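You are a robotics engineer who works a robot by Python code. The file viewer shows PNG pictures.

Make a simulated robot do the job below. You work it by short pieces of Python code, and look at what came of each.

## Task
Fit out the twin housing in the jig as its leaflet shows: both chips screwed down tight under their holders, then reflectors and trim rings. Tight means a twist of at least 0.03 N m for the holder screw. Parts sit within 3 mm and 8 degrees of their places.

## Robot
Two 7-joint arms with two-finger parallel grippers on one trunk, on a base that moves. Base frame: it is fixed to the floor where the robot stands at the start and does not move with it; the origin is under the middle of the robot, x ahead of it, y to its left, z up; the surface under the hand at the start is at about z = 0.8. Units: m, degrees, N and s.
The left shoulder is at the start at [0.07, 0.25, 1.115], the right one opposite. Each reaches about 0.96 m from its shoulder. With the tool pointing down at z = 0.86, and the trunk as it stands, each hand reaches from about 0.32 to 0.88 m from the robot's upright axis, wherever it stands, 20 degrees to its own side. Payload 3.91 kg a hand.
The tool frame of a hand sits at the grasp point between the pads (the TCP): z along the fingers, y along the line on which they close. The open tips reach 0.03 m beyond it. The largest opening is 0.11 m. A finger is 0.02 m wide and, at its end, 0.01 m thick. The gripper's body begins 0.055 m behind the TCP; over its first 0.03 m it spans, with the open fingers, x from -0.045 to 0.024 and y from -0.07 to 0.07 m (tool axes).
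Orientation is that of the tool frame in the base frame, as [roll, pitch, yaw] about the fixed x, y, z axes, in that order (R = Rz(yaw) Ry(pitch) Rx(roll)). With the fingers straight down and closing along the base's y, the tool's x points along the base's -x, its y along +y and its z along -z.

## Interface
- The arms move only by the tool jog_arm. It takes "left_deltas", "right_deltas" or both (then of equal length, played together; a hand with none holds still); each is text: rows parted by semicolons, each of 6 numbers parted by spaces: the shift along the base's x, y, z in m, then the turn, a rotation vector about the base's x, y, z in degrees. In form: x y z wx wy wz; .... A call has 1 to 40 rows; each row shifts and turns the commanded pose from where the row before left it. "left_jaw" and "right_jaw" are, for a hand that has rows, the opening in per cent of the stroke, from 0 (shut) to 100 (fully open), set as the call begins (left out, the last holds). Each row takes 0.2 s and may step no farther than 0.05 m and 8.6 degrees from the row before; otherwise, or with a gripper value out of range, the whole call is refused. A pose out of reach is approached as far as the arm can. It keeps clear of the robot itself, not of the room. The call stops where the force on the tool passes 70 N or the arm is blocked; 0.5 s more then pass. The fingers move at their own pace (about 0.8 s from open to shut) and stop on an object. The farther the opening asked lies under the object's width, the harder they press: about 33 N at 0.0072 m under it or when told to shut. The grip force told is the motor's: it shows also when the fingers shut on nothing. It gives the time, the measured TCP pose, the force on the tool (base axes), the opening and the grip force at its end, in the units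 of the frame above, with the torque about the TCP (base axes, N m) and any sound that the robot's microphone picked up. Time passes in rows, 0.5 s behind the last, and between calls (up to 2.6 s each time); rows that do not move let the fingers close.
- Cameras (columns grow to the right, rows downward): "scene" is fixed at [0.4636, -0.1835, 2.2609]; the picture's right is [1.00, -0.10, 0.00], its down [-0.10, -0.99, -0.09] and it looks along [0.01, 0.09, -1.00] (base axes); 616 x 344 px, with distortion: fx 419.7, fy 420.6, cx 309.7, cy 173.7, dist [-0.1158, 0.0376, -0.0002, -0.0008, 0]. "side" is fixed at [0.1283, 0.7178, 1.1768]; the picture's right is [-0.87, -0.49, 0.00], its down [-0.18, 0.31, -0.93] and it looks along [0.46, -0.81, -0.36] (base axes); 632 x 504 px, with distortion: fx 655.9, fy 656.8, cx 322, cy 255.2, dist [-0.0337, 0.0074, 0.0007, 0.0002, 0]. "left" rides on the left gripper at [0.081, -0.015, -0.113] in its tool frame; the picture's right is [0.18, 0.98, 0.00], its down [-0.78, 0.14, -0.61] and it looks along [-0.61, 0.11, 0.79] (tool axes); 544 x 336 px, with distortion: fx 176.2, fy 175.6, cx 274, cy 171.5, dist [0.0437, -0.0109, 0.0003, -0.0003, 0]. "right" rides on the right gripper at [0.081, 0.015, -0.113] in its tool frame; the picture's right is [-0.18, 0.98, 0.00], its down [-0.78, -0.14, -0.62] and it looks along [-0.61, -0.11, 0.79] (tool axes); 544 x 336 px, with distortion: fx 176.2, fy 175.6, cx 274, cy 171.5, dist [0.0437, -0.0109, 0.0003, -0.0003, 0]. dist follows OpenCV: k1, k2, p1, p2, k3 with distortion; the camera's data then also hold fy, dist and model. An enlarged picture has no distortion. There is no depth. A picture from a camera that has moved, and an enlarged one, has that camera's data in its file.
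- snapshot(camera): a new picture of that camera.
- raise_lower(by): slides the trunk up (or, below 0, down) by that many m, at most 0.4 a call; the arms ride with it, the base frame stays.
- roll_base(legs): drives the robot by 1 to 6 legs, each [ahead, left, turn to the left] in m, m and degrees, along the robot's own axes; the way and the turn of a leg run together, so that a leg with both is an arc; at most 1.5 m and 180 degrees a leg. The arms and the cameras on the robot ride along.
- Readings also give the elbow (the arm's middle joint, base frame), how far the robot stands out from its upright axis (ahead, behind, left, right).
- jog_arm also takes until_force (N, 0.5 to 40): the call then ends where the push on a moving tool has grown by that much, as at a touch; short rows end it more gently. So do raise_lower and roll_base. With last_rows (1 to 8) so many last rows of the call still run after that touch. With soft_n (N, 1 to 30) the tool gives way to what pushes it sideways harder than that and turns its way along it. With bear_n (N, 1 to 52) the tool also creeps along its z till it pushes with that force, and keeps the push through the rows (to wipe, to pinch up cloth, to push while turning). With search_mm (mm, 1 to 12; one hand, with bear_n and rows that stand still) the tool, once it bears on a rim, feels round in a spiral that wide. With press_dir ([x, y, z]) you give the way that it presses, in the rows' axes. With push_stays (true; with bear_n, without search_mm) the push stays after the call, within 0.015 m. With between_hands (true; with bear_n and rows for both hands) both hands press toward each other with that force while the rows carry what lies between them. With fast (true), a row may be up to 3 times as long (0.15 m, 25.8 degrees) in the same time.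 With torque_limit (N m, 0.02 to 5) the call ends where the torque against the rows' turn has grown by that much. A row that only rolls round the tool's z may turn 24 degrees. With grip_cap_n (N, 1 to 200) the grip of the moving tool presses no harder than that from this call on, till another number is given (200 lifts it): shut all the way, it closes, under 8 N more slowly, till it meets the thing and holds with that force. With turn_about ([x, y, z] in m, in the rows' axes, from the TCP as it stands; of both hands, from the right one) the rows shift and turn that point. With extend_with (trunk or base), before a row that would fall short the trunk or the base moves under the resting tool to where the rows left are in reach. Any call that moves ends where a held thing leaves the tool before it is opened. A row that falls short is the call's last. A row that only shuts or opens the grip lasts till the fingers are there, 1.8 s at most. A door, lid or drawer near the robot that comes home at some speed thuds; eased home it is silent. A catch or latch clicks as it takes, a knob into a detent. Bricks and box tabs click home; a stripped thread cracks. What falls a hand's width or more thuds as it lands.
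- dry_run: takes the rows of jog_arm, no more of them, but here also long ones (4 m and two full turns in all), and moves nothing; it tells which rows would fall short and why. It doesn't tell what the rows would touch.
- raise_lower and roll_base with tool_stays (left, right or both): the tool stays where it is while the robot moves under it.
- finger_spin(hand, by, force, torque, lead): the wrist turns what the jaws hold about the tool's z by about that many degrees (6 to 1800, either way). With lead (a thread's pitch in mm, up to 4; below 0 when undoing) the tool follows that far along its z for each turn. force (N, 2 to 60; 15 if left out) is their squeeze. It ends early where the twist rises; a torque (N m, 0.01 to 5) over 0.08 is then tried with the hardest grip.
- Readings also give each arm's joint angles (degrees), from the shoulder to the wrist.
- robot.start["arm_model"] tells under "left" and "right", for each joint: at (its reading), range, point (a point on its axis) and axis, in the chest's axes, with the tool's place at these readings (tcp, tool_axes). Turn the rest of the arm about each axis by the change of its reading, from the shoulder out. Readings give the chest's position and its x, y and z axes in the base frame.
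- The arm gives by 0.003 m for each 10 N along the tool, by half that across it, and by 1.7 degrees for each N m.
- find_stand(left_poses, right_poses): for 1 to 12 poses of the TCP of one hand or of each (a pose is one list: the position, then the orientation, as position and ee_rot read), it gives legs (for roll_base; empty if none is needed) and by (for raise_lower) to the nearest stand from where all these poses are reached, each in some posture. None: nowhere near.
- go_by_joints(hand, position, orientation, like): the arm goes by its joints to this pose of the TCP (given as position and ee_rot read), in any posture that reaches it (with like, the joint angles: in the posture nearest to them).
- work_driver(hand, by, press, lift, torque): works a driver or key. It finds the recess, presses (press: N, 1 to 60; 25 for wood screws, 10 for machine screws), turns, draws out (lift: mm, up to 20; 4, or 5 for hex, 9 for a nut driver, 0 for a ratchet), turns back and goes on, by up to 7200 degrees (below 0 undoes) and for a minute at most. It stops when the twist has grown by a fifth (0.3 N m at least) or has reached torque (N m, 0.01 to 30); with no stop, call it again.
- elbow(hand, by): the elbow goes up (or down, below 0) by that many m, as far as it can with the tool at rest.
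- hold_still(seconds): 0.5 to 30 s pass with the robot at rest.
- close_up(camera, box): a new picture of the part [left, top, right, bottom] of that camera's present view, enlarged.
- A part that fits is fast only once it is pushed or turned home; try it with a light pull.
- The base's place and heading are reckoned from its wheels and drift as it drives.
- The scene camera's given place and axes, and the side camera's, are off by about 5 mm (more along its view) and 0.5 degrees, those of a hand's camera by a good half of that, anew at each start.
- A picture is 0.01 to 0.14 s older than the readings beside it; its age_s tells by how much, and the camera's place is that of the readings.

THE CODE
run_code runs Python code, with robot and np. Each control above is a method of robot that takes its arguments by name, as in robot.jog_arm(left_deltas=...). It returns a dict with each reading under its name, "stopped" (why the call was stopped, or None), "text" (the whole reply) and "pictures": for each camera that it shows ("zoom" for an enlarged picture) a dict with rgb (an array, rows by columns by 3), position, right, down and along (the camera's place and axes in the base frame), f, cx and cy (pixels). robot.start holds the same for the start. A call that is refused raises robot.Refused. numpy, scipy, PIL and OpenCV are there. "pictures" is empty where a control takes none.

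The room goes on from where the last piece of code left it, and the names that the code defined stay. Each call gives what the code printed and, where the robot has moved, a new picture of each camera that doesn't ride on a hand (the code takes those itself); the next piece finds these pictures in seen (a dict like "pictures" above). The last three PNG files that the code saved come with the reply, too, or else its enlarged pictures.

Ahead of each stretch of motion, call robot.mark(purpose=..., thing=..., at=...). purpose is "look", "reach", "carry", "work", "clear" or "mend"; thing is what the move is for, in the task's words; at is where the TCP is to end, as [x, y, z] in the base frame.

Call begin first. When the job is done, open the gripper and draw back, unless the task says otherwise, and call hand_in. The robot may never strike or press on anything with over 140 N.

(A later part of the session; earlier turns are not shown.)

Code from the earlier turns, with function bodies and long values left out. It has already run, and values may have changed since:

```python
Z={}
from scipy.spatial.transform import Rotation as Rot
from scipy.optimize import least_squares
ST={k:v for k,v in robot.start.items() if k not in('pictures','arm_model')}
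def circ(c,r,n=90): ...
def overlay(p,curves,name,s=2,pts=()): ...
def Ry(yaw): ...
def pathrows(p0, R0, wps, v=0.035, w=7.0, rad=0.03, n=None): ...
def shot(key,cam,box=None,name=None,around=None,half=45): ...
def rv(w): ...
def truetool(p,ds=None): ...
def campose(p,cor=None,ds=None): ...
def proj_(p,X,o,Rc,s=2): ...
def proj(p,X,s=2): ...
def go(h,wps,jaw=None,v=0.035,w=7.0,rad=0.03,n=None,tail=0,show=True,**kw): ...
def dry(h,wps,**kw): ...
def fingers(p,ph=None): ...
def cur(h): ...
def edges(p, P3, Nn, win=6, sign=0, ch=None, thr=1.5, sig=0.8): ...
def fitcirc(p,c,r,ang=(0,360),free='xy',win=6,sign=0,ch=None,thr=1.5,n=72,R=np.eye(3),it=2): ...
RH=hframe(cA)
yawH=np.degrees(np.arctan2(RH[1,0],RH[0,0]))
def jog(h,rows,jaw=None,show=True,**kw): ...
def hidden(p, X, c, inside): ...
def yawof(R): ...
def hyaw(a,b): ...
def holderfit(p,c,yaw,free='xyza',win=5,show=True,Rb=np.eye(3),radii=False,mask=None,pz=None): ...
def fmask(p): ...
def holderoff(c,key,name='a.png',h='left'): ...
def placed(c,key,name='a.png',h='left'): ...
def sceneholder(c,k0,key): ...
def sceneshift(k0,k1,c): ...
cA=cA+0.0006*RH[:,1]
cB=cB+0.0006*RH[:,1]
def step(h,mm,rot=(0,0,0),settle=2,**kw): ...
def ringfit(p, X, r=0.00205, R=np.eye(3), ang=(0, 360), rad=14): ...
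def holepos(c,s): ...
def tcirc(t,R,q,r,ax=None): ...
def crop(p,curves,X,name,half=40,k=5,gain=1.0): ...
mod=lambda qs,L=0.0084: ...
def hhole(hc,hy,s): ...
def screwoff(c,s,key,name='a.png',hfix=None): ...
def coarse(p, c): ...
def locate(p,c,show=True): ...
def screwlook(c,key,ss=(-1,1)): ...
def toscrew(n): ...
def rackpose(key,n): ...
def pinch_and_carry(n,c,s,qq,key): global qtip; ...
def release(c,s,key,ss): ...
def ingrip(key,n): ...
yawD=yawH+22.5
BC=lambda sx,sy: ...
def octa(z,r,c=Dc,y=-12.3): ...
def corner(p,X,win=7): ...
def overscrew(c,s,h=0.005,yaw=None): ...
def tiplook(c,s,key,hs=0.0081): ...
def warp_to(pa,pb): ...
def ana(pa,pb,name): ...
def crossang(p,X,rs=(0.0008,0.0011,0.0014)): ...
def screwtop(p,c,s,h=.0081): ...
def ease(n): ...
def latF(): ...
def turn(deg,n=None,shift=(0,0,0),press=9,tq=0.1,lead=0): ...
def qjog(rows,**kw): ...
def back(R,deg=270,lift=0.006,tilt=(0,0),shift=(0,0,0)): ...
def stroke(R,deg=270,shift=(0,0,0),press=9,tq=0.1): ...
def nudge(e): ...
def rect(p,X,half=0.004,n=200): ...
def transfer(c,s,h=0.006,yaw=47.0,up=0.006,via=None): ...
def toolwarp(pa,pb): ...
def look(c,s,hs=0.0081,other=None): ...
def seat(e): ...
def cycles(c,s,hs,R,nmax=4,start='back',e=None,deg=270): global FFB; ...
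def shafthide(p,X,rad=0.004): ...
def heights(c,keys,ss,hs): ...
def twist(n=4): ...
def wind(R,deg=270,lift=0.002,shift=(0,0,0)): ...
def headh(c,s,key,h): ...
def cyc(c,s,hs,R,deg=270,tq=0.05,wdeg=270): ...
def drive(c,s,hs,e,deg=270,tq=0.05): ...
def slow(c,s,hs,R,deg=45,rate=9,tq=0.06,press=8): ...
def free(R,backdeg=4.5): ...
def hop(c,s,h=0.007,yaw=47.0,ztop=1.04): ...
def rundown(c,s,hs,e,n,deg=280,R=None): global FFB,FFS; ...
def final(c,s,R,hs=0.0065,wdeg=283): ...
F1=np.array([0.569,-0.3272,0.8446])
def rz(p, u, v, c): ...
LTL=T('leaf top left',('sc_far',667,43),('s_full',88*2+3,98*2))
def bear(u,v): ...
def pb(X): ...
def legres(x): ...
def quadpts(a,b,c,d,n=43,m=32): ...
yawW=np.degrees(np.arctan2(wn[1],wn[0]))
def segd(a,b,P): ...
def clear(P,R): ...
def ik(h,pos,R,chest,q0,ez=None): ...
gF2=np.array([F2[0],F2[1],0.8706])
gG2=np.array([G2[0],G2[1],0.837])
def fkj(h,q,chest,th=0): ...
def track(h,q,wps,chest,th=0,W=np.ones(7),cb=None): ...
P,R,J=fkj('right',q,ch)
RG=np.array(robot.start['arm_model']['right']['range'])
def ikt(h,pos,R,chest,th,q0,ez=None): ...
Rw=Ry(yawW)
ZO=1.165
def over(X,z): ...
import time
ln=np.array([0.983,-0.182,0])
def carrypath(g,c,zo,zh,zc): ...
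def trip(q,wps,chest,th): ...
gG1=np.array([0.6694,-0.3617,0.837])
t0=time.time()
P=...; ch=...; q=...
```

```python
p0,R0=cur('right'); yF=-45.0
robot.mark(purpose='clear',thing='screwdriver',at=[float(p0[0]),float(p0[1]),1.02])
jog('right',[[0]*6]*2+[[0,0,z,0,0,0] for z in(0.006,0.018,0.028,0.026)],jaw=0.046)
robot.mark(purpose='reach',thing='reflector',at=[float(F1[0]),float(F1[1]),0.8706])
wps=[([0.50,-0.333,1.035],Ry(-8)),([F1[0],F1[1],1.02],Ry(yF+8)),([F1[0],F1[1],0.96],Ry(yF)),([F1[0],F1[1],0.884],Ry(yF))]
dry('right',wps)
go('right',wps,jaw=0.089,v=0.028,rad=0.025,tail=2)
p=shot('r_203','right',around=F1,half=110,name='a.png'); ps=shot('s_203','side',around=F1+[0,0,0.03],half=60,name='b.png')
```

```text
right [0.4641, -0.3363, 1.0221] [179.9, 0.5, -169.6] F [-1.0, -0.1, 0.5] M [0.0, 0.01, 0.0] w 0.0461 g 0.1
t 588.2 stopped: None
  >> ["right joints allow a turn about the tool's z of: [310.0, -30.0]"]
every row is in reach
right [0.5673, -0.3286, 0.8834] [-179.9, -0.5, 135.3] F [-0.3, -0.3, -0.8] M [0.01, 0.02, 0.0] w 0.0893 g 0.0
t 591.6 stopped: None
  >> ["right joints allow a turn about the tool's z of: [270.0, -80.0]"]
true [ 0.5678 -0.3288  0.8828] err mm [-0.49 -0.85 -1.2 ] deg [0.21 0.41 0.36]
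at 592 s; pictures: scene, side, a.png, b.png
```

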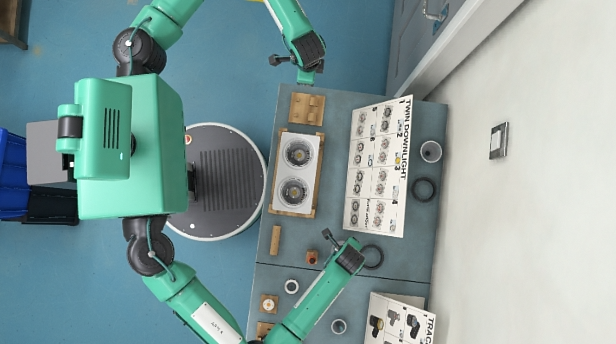

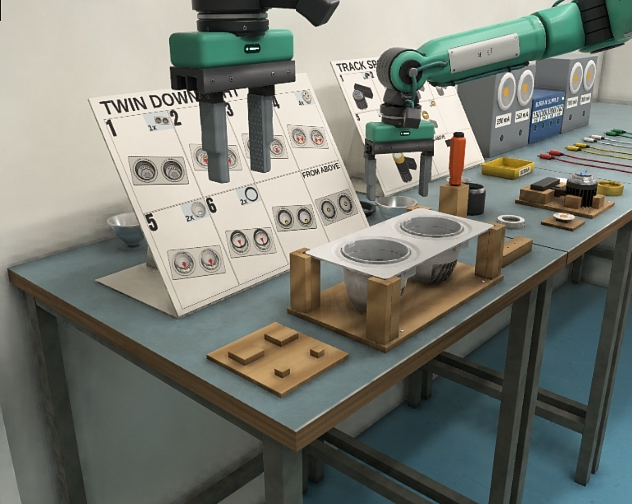

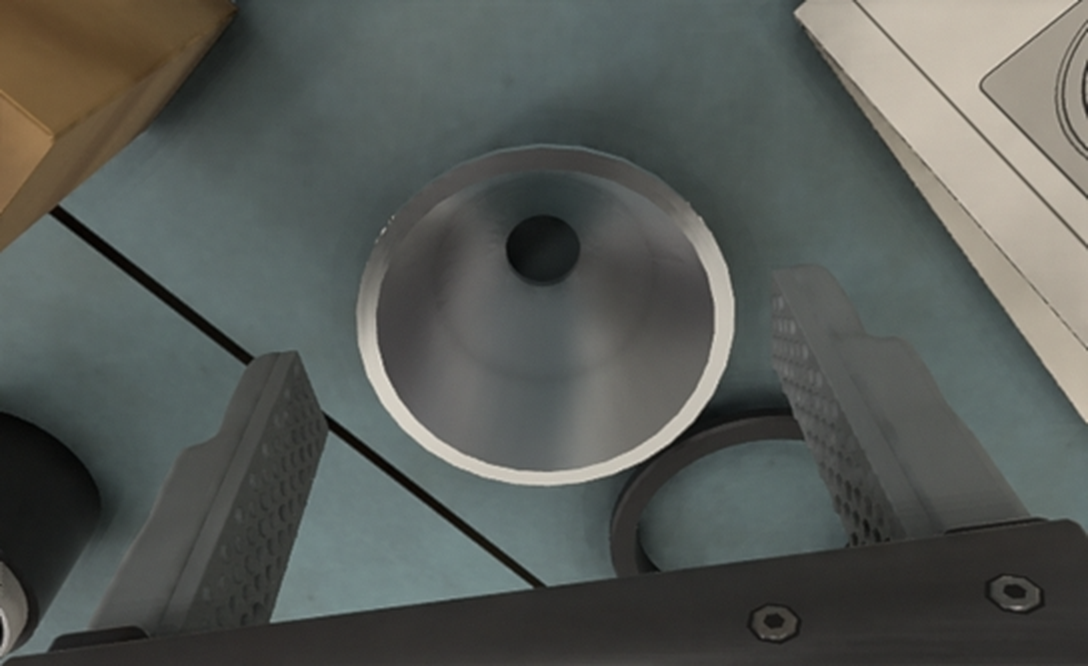

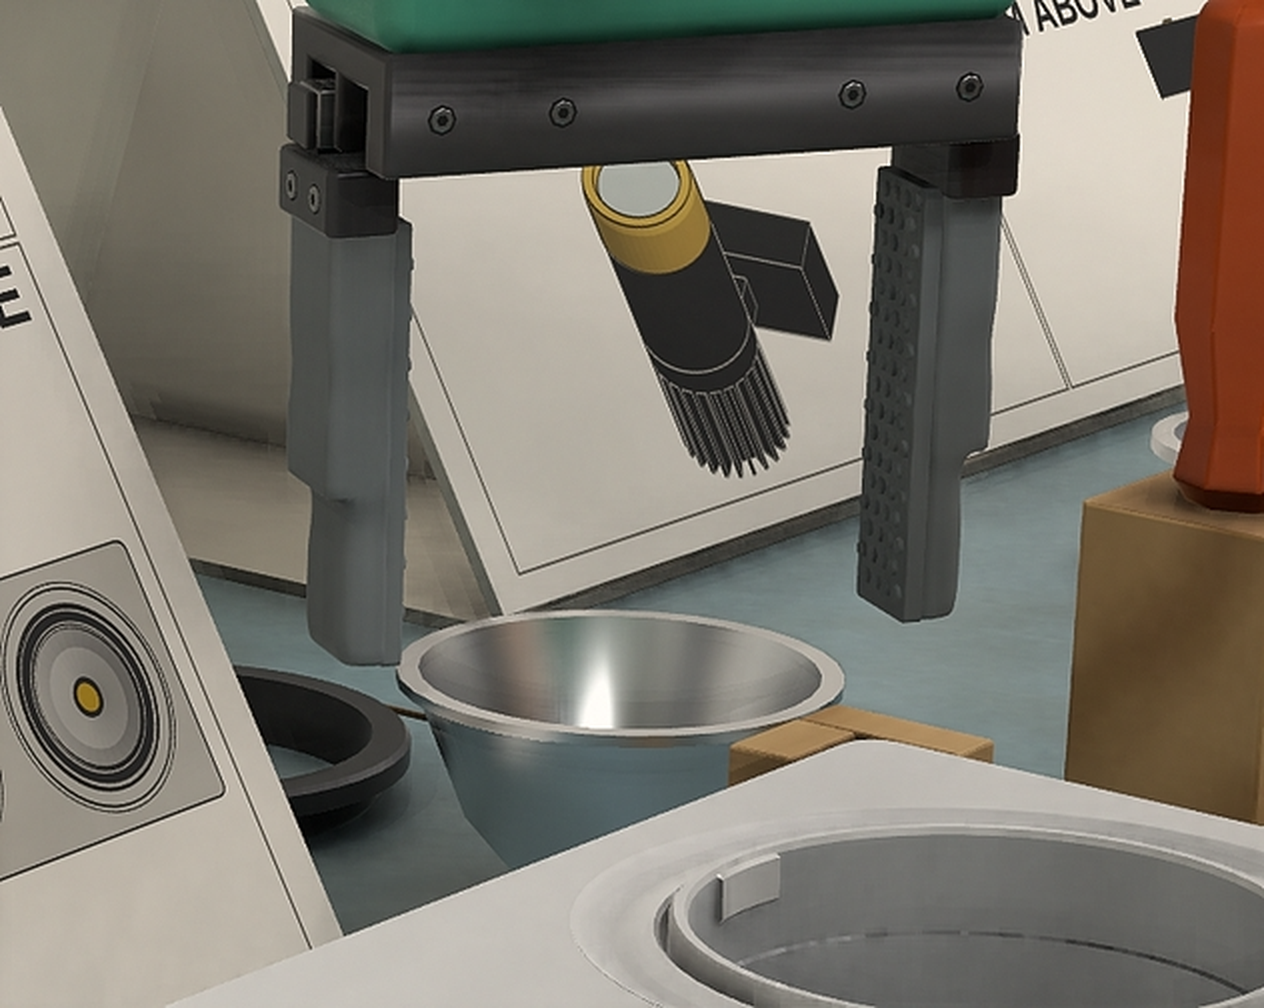

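```python
print('radii scene',fitcirc(Z['sc_F1'],F1,.0338,free='xyr',sign=1,win=3)[:3],fitcirc(Z['sc_F1'],F1,.0378,free='xyr',sign=-1,win=3)[:3])
RO,RI=0.03785,0.0339
def circfit(p,c,specs,free='xyz',R=np.eye(3),tilt=False,wins=(6,3,2),thr=1.5,mask=None):
    # specs: (radius, height, angle ranges about the direction away from the camera, sign)
    o,Rc=campose(p); x=np.r_[c,0,0]; idx=['xyz'.index(f) for f in free]+([3,4] if tilt else [])
    a0=np.degrees(np.arctan2(*((R.T@(c-o))[1::-1])))
    def model(x):
        Rr=rv([x[3],x[4],0])@R; out=[]
        for r,h,angs,sg in specs:
            A=np.radians(a0+np.concatenate([np.arange(a,b,3.) for a,b in np.reshape(angs,(-1,2))])); N=np.stack([np.cos(A),np.sin(A),0*A],1)@Rr.T; out.append((x[:3]+h*Rr[:,2]+r*N,N,sg,Rr[:,2]))
        return out
    for w in wins:
        dat=[]
        for X,N,sg,ax in model(x):
            E,ok,_=edges(p,X,N,w,sg,None,thr)
            if mask is not None: ok&=~mask(X)
            tg=proj(p,X+1e-5*np.cross(ax,N))-proj(p,X); nn=np.stack([tg[:,1],-tg[:,0]],1); nn/=np.linalg.norm(nn,axis=1)[:,None]; dat.append((E,ok,nn))
        def res(y):
            xx=x.copy(); xx[idx]=y; return np.concatenate([((proj_(p,m[0],o,Rc)-E)*nn).sum(1)[ok] for m,(E,ok,nn) in zip(model(xx),dat)])
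        s_=least_squares(res,x[idx],x_scale=1e-3,loss='soft_l1',f_scale=.6); x[idx]=s_.x
    return x[:3],np.degrees(x[3:]),len(s_.fun),round(float(np.median(np.abs(s_.fun))),2)
REFS=[(RO,0,(-110,110),-1),(RI,0,(-125,125),1)]
def refl_in_tool(key,c,name='a.png',tilt=False):
    p=shot(key,'right',around=c,half=100); t,R=truetool(p)
    X,tl,n,med=circfit(p,c,REFS,tilt=tilt,mask=lambda X:hidden(p,X,c,False)); q=R.T@(X-t)
    print('reflector',np.round(X,4),'in tool',np.round(q*1000,2),'tilt',tl.round(1),'n',n,med,'hand tilt',np.round(np.degrees(R[:2,2]),2))
    Rt=rv(np.radians([*tl,0])); overlay(p,[X+(circ([0,0,0],r))@Rt.T for r in(RO,RI)]+fingers(p),name); return X,q,t,R
X,q,t,R=refl_in_tool('r_204',F1)
print('side',circfit(Z['s_203'],F1,[(RO,0,(-100,100),-1),(RI,0,(-100,100),0)],free='z',wins=(3,2)))
ps=Z['s_203']; overlay(ps,fingers(ps,Z['r_204'])+[circ(F1,RO)],'b.png')
```

```text
radii scene (array([ 0.5683, -0.328 ,  0.8446]), np.float64(0.03395548741628028), 0.17530719488773716) (array([ 0.5682, -0.3279,  0.8446]), np.float64(0.03781276776253191), 0.2106040646545659)
reflector [ 0.5694 -0.3286  0.8457] in tool [-0.66  1.68 37.52] tilt [0. 0.] n 158 0.19 hand tilt [-0.38  0.11]
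side (array([ 0.5682, -0.3279,  0.845 ]), array([0., 0.]), 131, 0.46)
at 592 s; pictures: a.png, b.png
```

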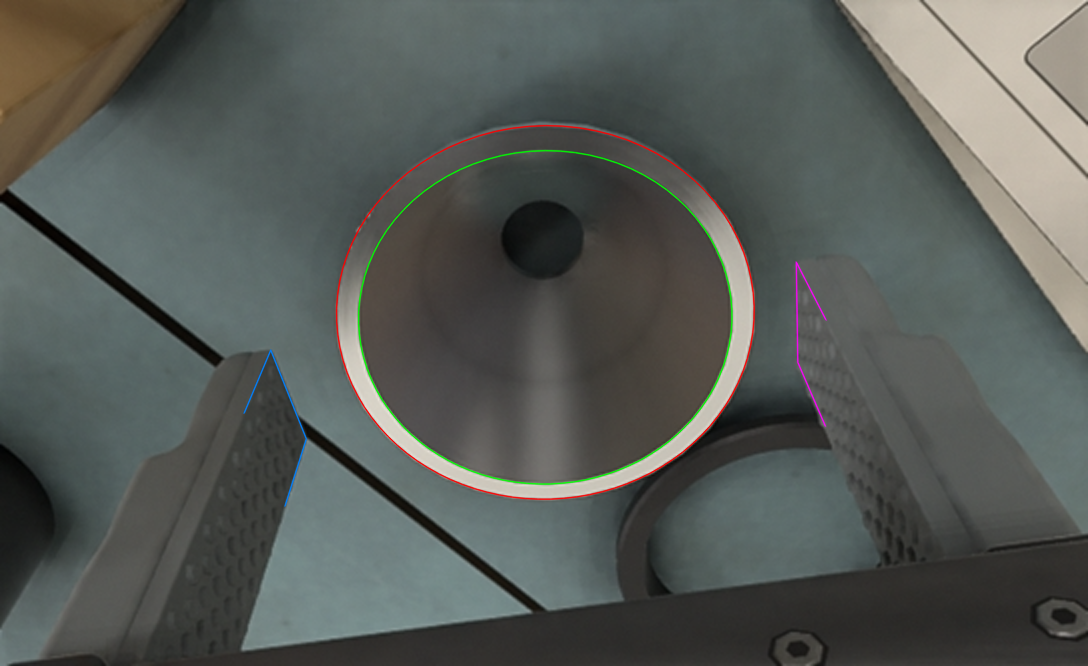

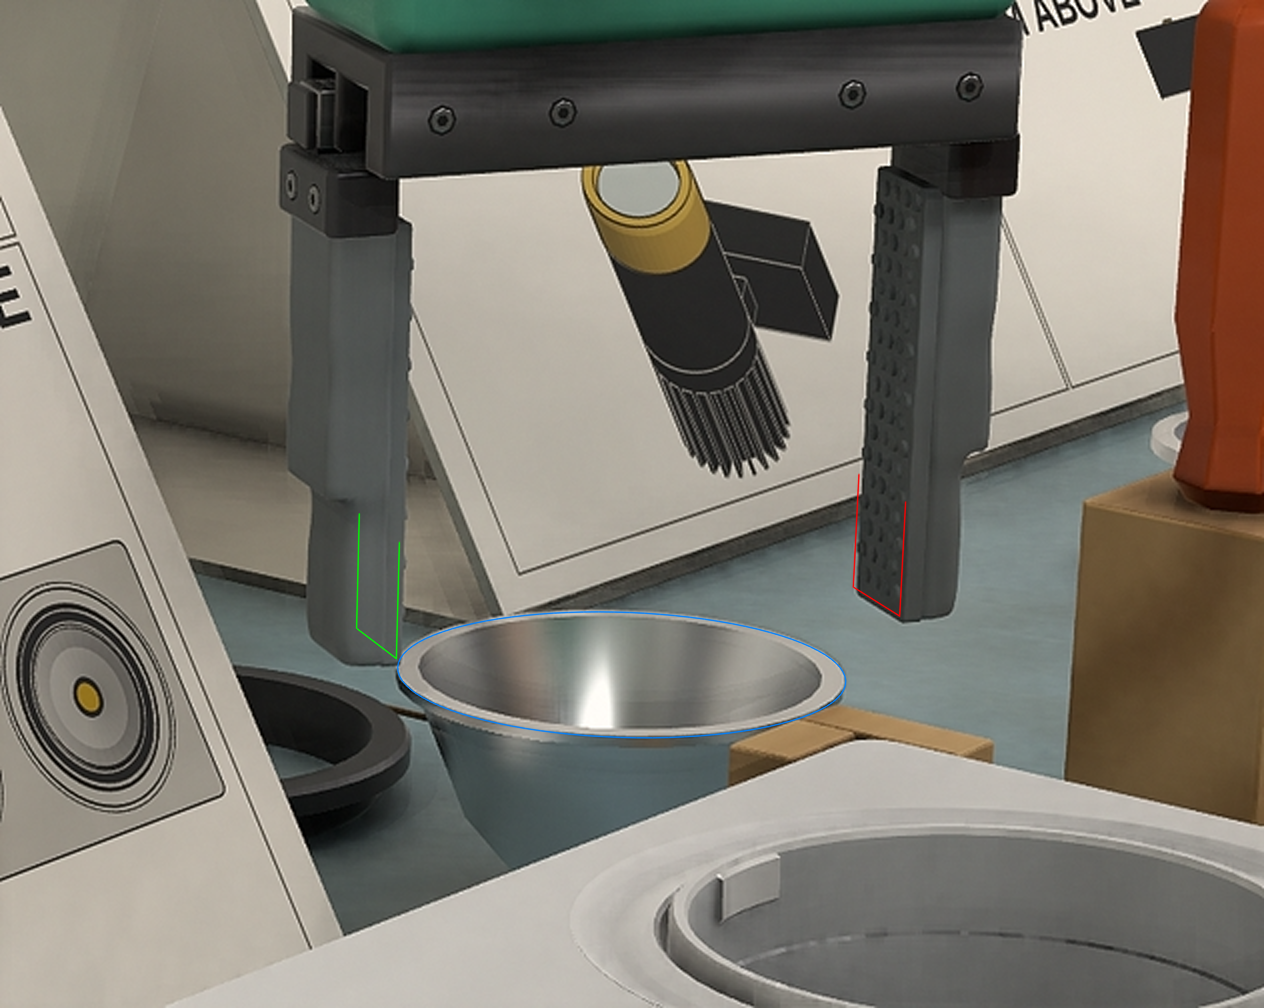

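```python
d=R@(q-[0,0,0.026]); step('right',d*1000,settle=1)
X,q,t,R=refl_in_tool('r_205',X)
```

```text
right [0.5685, -0.328, 0.8722] [-179.9, -0.5, 135.3] F [0.8, 0.7, -0.7] M [0.0, -0.01, -0.01] w 0.0893 g 0.0
t 592.9 stopped: None
  >> ["right joints allow a turn about the tool's z of: [270.0, -80.0]"]
reflector [ 0.5687 -0.3282  0.8455] in tool [-0.61 -0.46 26.71] tilt [0. 0.] n 152 0.2 hand tilt [-0.29  0.12]
at 593 s; pictures: scene, side, a.png
```

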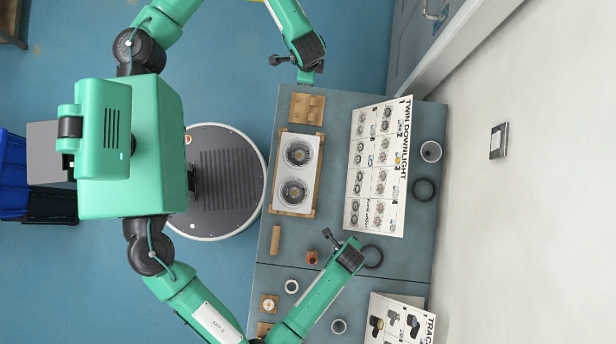

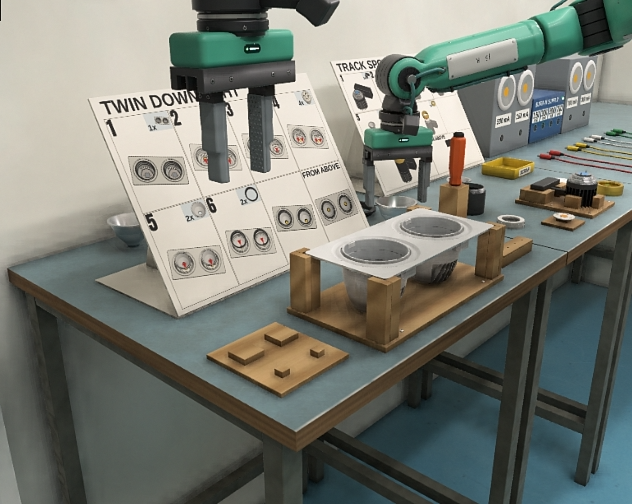

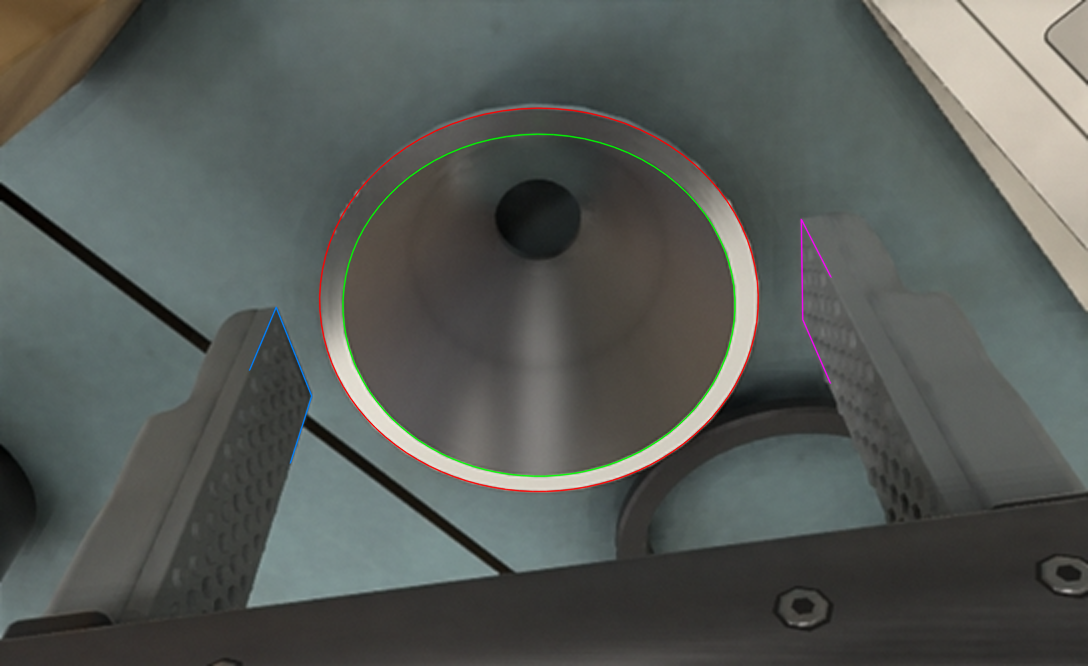

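```python
jog('right',[[0]*6]*2,jaw=0.066,grip_cap_n=10)
X,q,t,R=refl_in_tool('r_206',X,tilt=True)
```

```text
right [0.5683, -0.328, 0.8721] [-179.9, -0.3, 135.0] F [0.7, 0.2, 0.1] M [0.02, -0.01, 0.01] w 0.0738 g 8.1
t 594.7 stopped: None
  >> ["right joints allow a turn about the tool's z of: [270.0, -80.0]"]
reflector [ 0.5693 -0.3285  0.845 ] in tool [-0.94 -0.02 26.02] tilt [-0.1  0.3] n 116 0.22 hand tilt [-0.25  0.17]
at 595 s; pictures: scene, side, a.png
```

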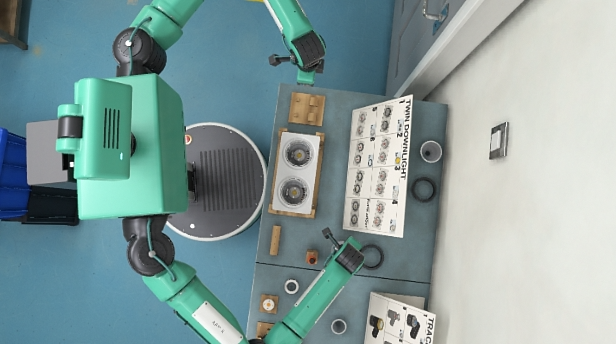

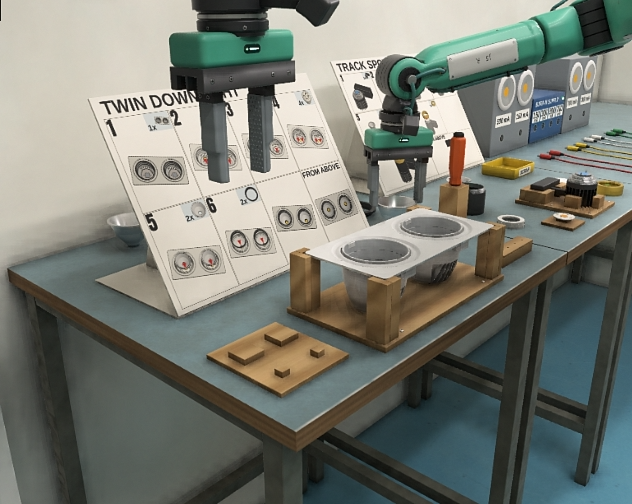

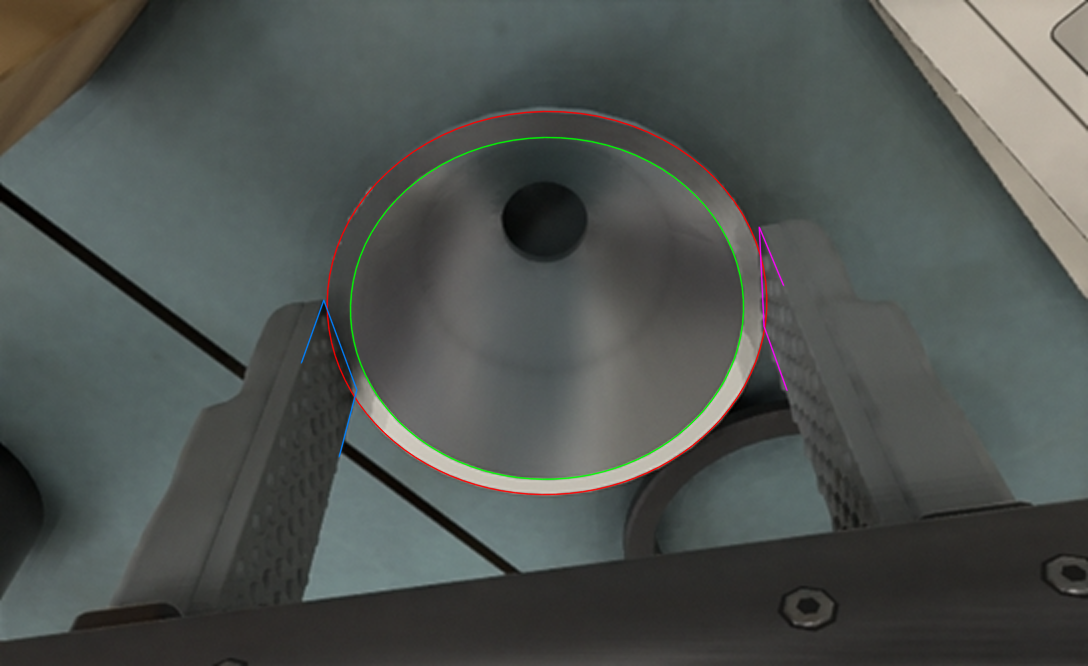

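```python
def cupscene(key,c):
    out=[]
    for r_,h in((.04104,.0591),(.04505,.0564)):
        a=fitcirc(Z[key],c+[0,0,h],r_,free='xyr',sign=1,win=2,n=180); out.append(a[0][:2])
    return np.mean(out,0)
# same fit on the earlier picture gives this method's bias
for nm,c in(('A',cA),('B',cB)): print(nm,'then',(cupscene('scene_h67',c)-c[:2])*1000,'now',(cupscene('scene_h200',c)-c[:2])*1000)
cA2=cA+np.r_[cupscene('scene_h200',cA)-cupscene('scene_h67',cA),0]; cB2=cB+np.r_[cupscene('scene_h200',cB)-cupscene('scene_h67',cB),0]; print(cA2,cB2)
QF=q.copy(); Rr=Ry(yF); aim=-0.0007*RH[:,0]
tg=cB2+aim+[0,0,0.0591+0.014]-Rr@QF; print(tg)
robot.mark(purpose='carry',thing='reflector',at=[float(tg[0]),float(tg[1]),0.915])
p0,R0=cur('right')
wps=[(over(p0,0.975),Rr),([0.545,-0.25,0.98],Rr),(over(tg,0.98),Rr),(tg,Rr)]
go('right',wps,v=0.024,rad=0.03,tail=2)
X,q,t,R=refl_in_tool('r_207',tg+Rr@QF,tilt=True)
ps=shot('s_207','side',around=cB+[0,0,0.07],half=55,name='b.png')
```

```text
A then [0.2879 0.0783] now [-0.8937 -1.8421]
B then [ 0.1474 -0.2159] now [-1.0102 -1.8635]
[0.4518 0.0077 0.8249] [ 0.4248 -0.1177  0.8249]
[ 0.4235 -0.1169  0.924 ]
right [0.4259, -0.1161, 0.9245] [-179.7, 0.0, 134.9] F [0.6, 0.1, -0.2] M [0.0, 0.0, -0.04] w 0.0738 g 8.9
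t 600.1 stopped: None
  >> ["right joints allow a turn about the tool's z of: [230.0, -120.0]"]
true [ 0.426  -0.1167  0.9238] err mm [ 2.54  0.23 -0.24] deg [-0.25  0.18 -0.02]
reflector [ 0.4252 -0.1179  0.899 ] in tool [ 0.38 -0.26 25.07] tilt [-0.6 -1.1] n 109 0.34 hand tilt [-0.13 -0.3 ]
at 600 s; pictures: scene, side, a.png, b.png
```

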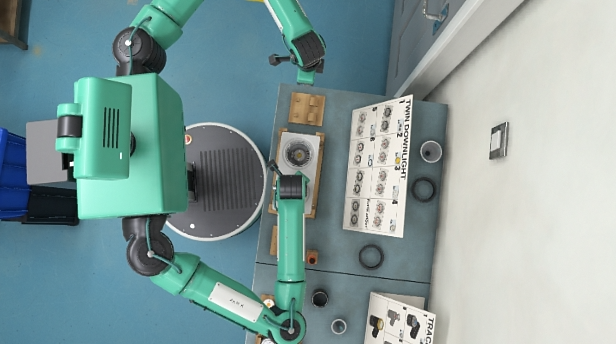

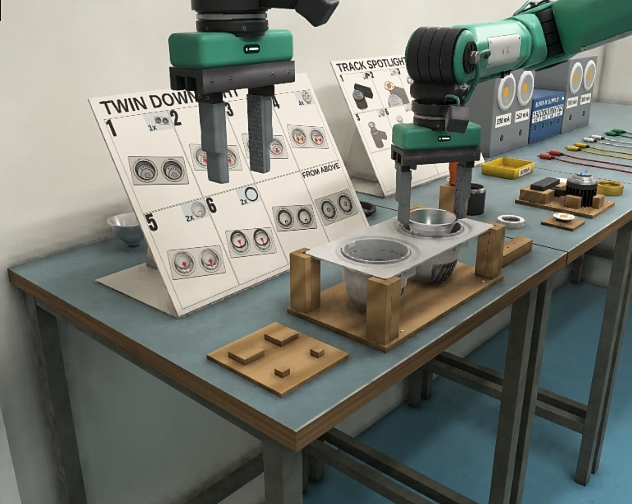

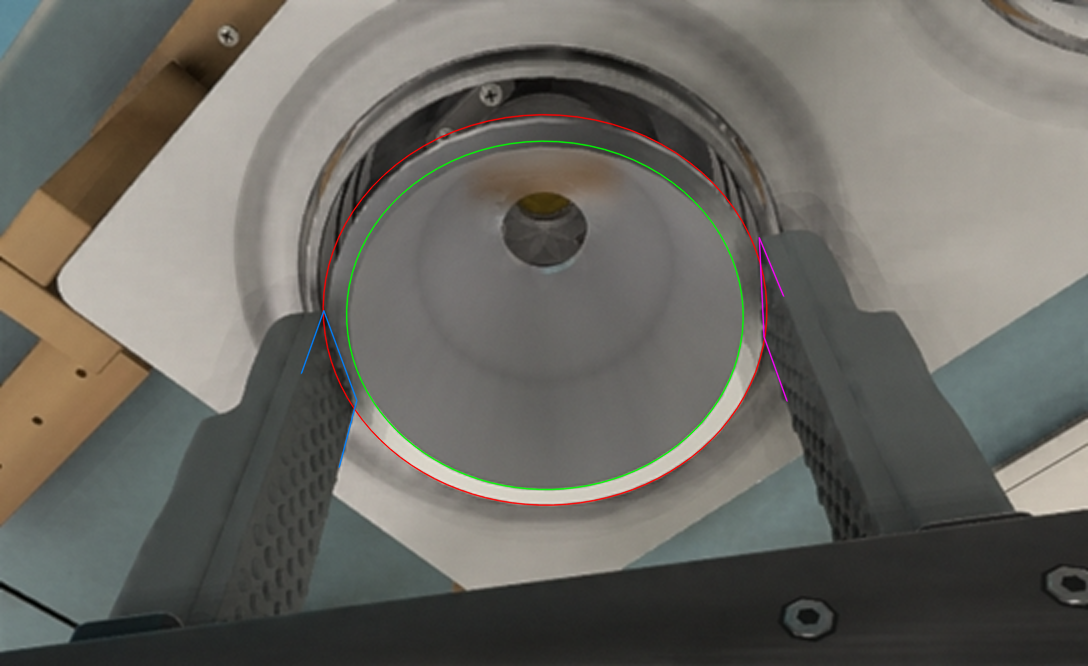

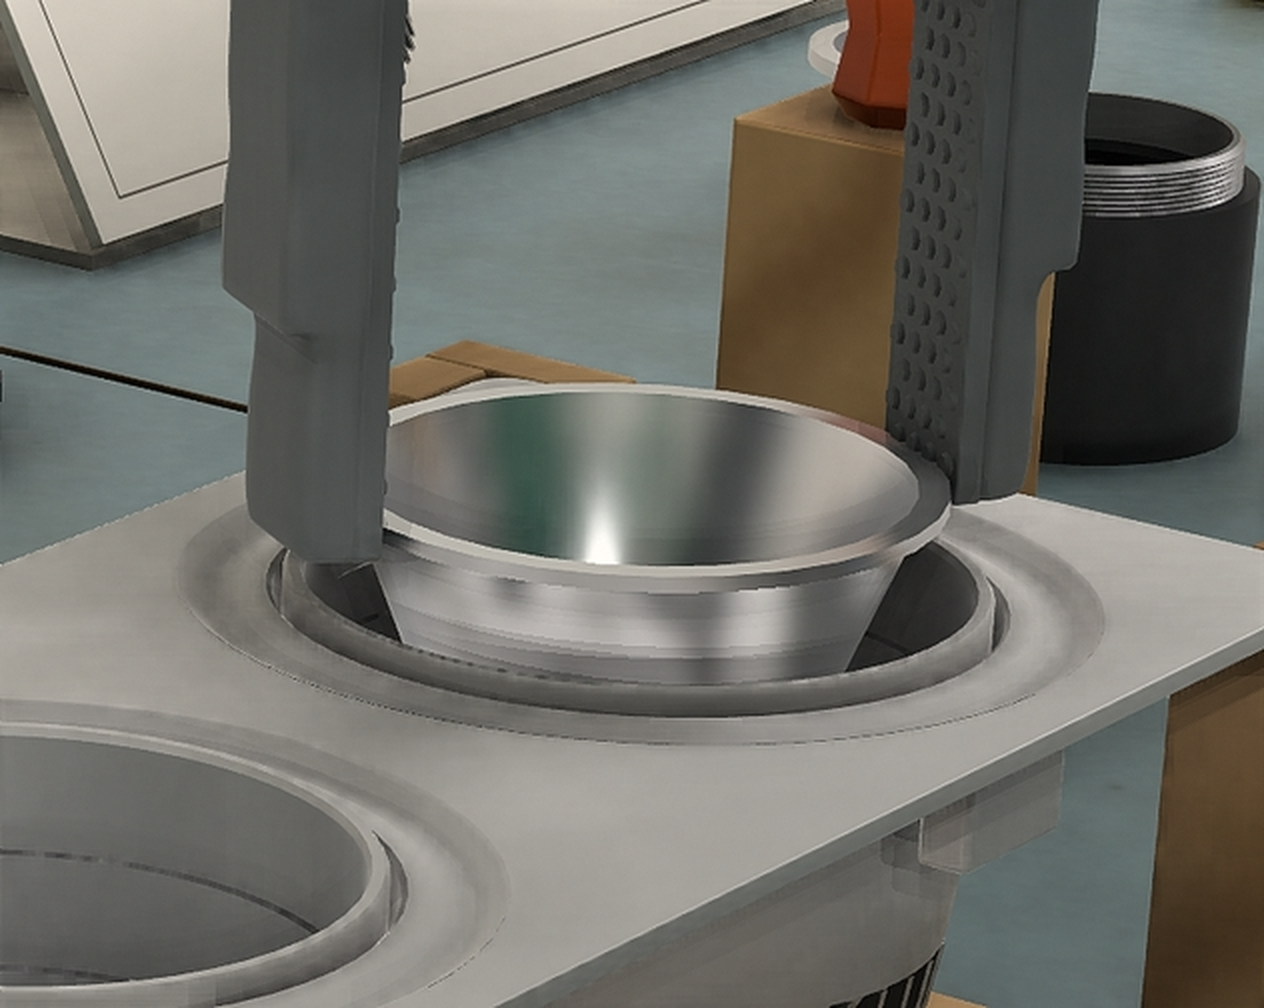

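```python
def occl(p,Xc,rad,X):
    # points hidden by a disc of this radius at Xc
    o=campose(p)[0]; a=(Xc[2]-X[:,2])/(o[2]-X[:,2]); q=X+(o-X)*a[:,None]; return np.linalg.norm(q[:,:2]-Xc[:2],axis=1)<rad
def cup_by_hand(p,c,Xh,rad,free='xyz'):
    return circfit(p,c,[(.04104,.0591,(115,245),1),(.04505,.0564,(85,275),1)],free=free,wins=(7,3,2),thr=2,mask=lambda X:hidden(p,X,c,False)|occl(p,Xh,rad+0.0015,X))
p=Z['r_207']; t,R=truetool(p); Xh=t+R@QF
for fr in('xyz','xy'):
    a=cup_by_hand(p,cB2,Xh,RO,fr); print(fr,a,'flange-cup',np.round(RH.T@(Xh-a[0]-[0,0,.0591])*1000,2))
overlay(p,[circ(a[0]+[0,0,.0591],.04104),circ(a[0]+[0,0,.0564],.04505),circ(Xh,RO),circ(Xh,RI)],'a.png')
ps=Z['s_207']
b=circfit(ps,Xh,[(RI,0,(-85,85),0),(RI,0,(130,250),0)],free='xz',wins=(5,3,2)); print('side flange',b)
c_=circfit(ps,cB2,[(.04104,.0591,(120,240),1),(.04505,.0564,(100,260),1)],free='xz',wins=(5,3,2)); print('side cup',c_)
overlay(ps,[circ(cB2+[0,0,.0591],.04104),circ(cB2+[0,0,.0564],.04505),circ(Xh,RO),circ(Xh,RI)]+fingers(ps,p),'b.png')
```

```text
xyz (array([ 0.4256, -0.1194,  0.8267]), array([0., 0.]), 96, 0.31) flange-cup [ 0.5   0.91 12.21]
xy (array([ 0.4257, -0.1199,  0.8249]), array([0., 0.]), 94, 0.72) flange-cup [ 0.26  1.3  14.03]
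side flange (array([ 0.427 , -0.1187,  0.8982]), array([0., 0.]), 33, 0.91)
side cup (array([ 0.4247, -0.1177,  0.8256]), array([0., 0.]), 81, 0.39)
at 600 s; pictures: a.png, b.png
```

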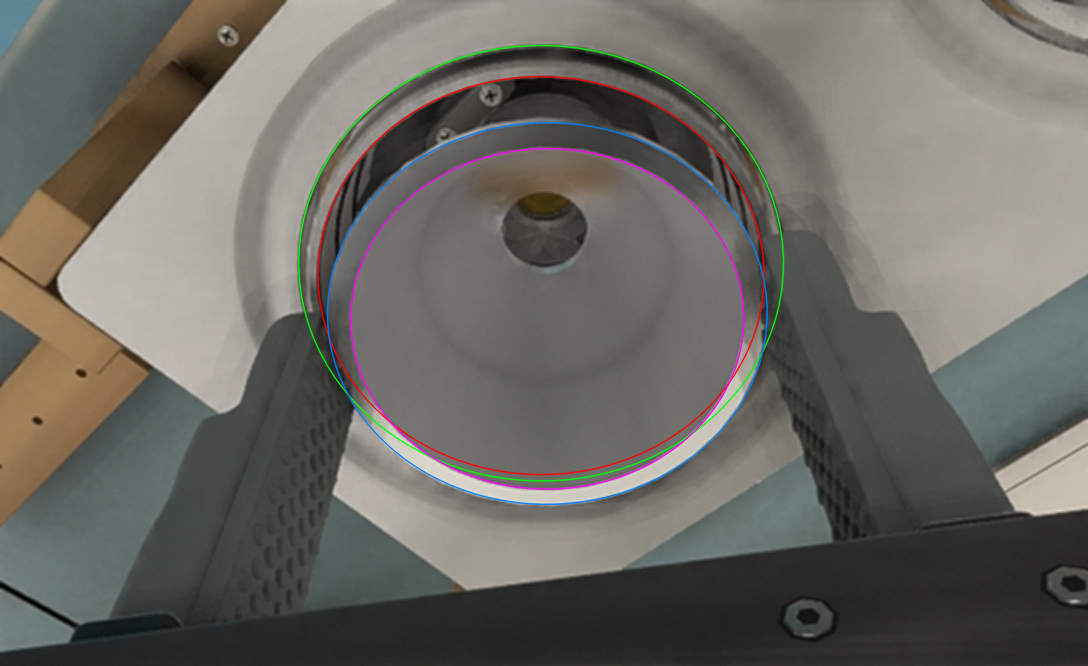

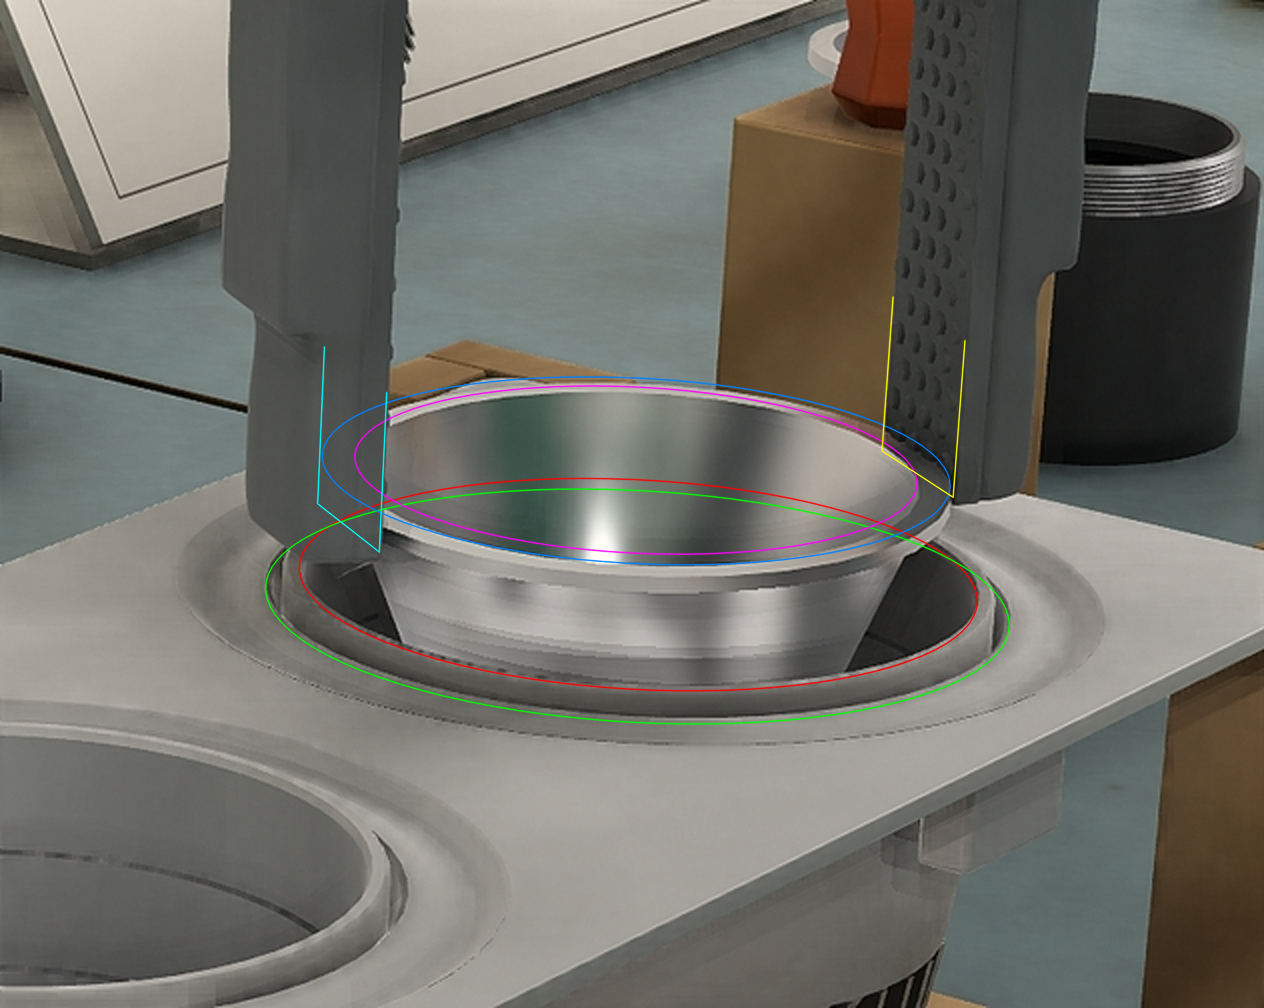

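```python
step('right',RH@np.array([-1.2,-0.9,-7.5]),settle=1)
def heldlook(key,c,Q,rad):
    p=shot(key,'right',around=c+[0,0,0.06],half=100); t,R=truetool(p); Xh=t+R@Q
    a=cup_by_hand(p,c,Xh,rad); e=Xh-a[0]-[0,0,.0591]; print('cup',a,'held-rim',np.round(RH.T@e*1000,2),'tilt',np.round(np.degrees(R[:2,2]),2))
    overlay(p,[circ(a[0]+[0,0,.0591],.04104),circ(a[0]+[0,0,.0564],.04505),circ(Xh,rad)],'a.png'); return e,R
e,R=heldlook('r_208',cB2+[0.0008,-0.0012,0.0015],QF,RO)
ps=shot('s_208','side',around=cB+[0,0,0.06],half=55,name='b.png')
```

```text
right [0.4237, -0.1163, 0.9177] [-179.7, 0.0, 134.9] F [-0.5, -0.1, -0.1] M [0.03, 0.0, 0.01] w 0.0738 g 8.4
t 601.0 stopped: None
  >> ["right joints allow a turn about the tool's z of: [230.0, -130.0]"]
cup (array([ 0.425 , -0.1178,  0.8258]), array([0., 0.]), 94, 0.31) held-rim [-0.95 -0.28  5.88] tilt [-0.23 -0.23]
at 601 s; pictures: scene, side, a.png, b.png
```

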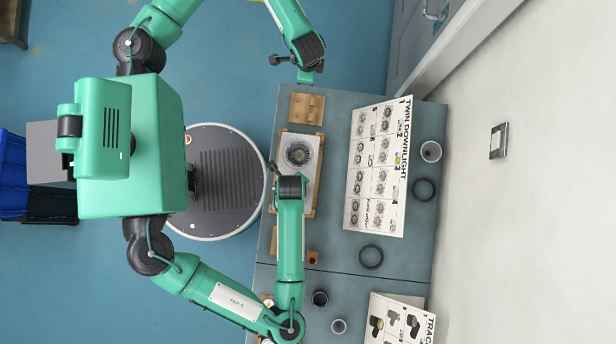

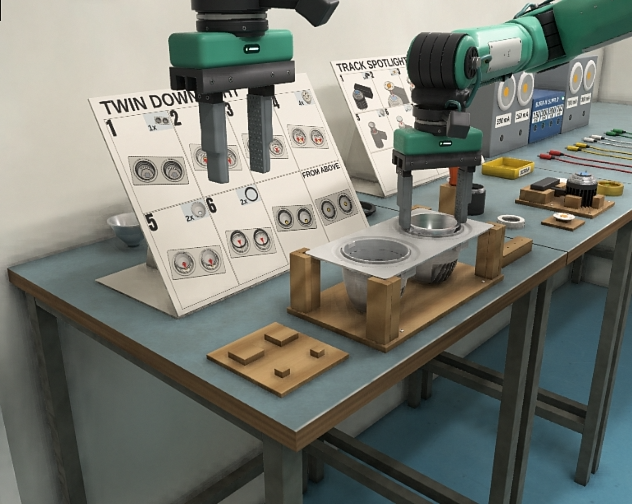

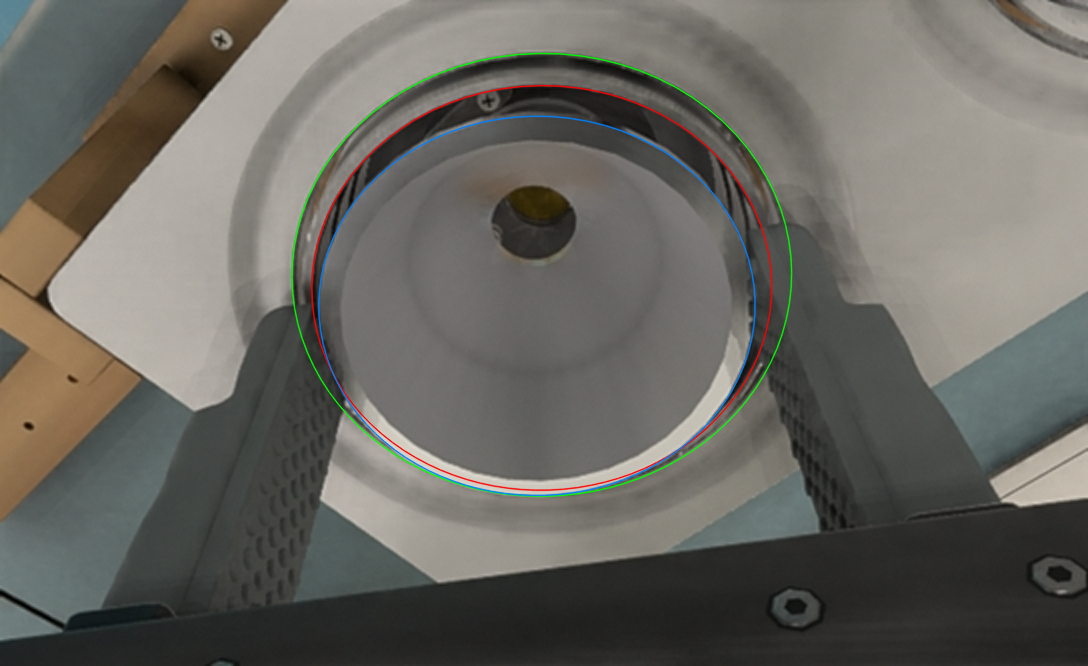

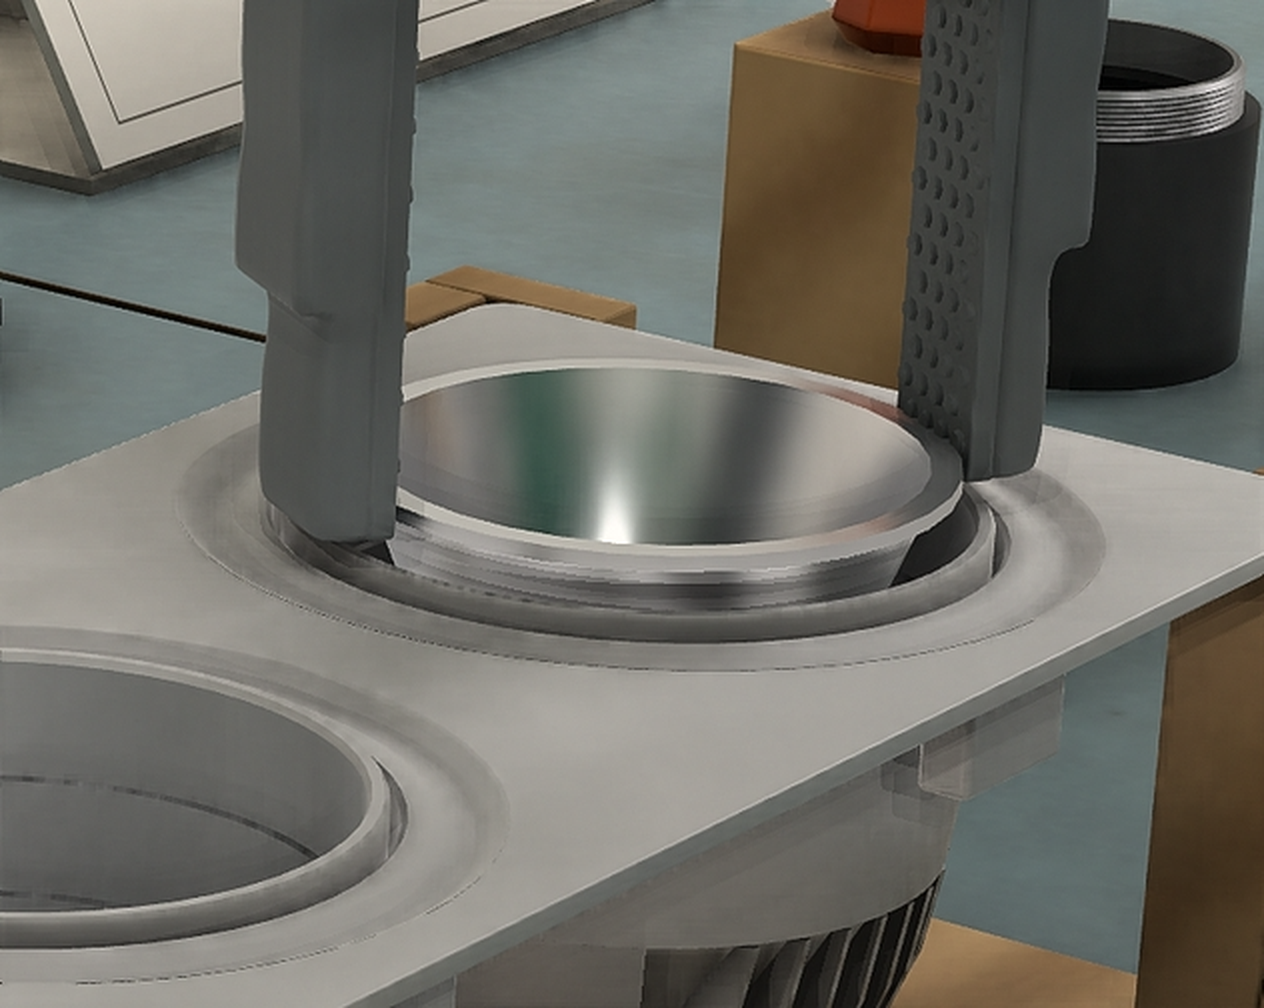

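```python
robot.mark(purpose='clear',thing='reflector',at=[0.424,-0.117,1.09])
r=jog('right',[[0]*6]*3,jaw=0.083)
def reflseat(key,c,name='a.png'):
    p=shot(key,'right',around=c+[0,0,0.05],half=85); a=circfit(p,c,[(.04104,.0591,(115,245),1),(.04505,.0564,(0,360),1)],wins=(7,3,2),thr=2,mask=lambda X:hidden(p,X,c,False)); cc=a[0]
    b=circfit(p,cc+[0,0,.0506],[(RO,0,(-70,70),-1),(RI,0,(-100,100),1)],wins=(8,3,2),mask=lambda X:hidden(p,X,cc,True))
    h=circfit(p,cc+[0,0,.0064],[(.009,0,(90,270),1)],free='xy',wins=(10,3,2))
    print('cup',a,'\nflange',np.round(RH.T@(b[0]-cc)*1000,2),b[2:],'hole',np.round(RH.T@(h[0]-cc)*1000,2),h[2:])
    overlay(p,[circ(cc+[0,0,.0591],.04104),circ(cc+[0,0,.0564],.04505),circ(b[0],RO),circ(b[0],RI),circ(h[0],.009)],name); return cc
cc=reflseat('r_209',cB2)
ps=shot('s_209','side',around=cB+[0,0,0.06],half=55,name='b.png')
```

```text
right [0.4235, -0.1166, 0.9179] [-179.9, 0.4, 135.0] F [0.0, 0.3, -0.9] M [-0.02, 0.0, 0.02] w 0.0826 g 0.1
t 602.0 stopped: None
  >> ["right joints allow a turn about the tool's z of: [230.0, -130.0]"]
cup (array([ 0.4267, -0.1191,  0.8225]), array([0., 0.]), 109, 0.94) 
flange [-1.52  0.5  53.23] (111, 0.22) hole [-0.52 -0.46  6.4 ] (60, 0.26)
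at 602 s; pictures: scene, side, a.png, b.png
```

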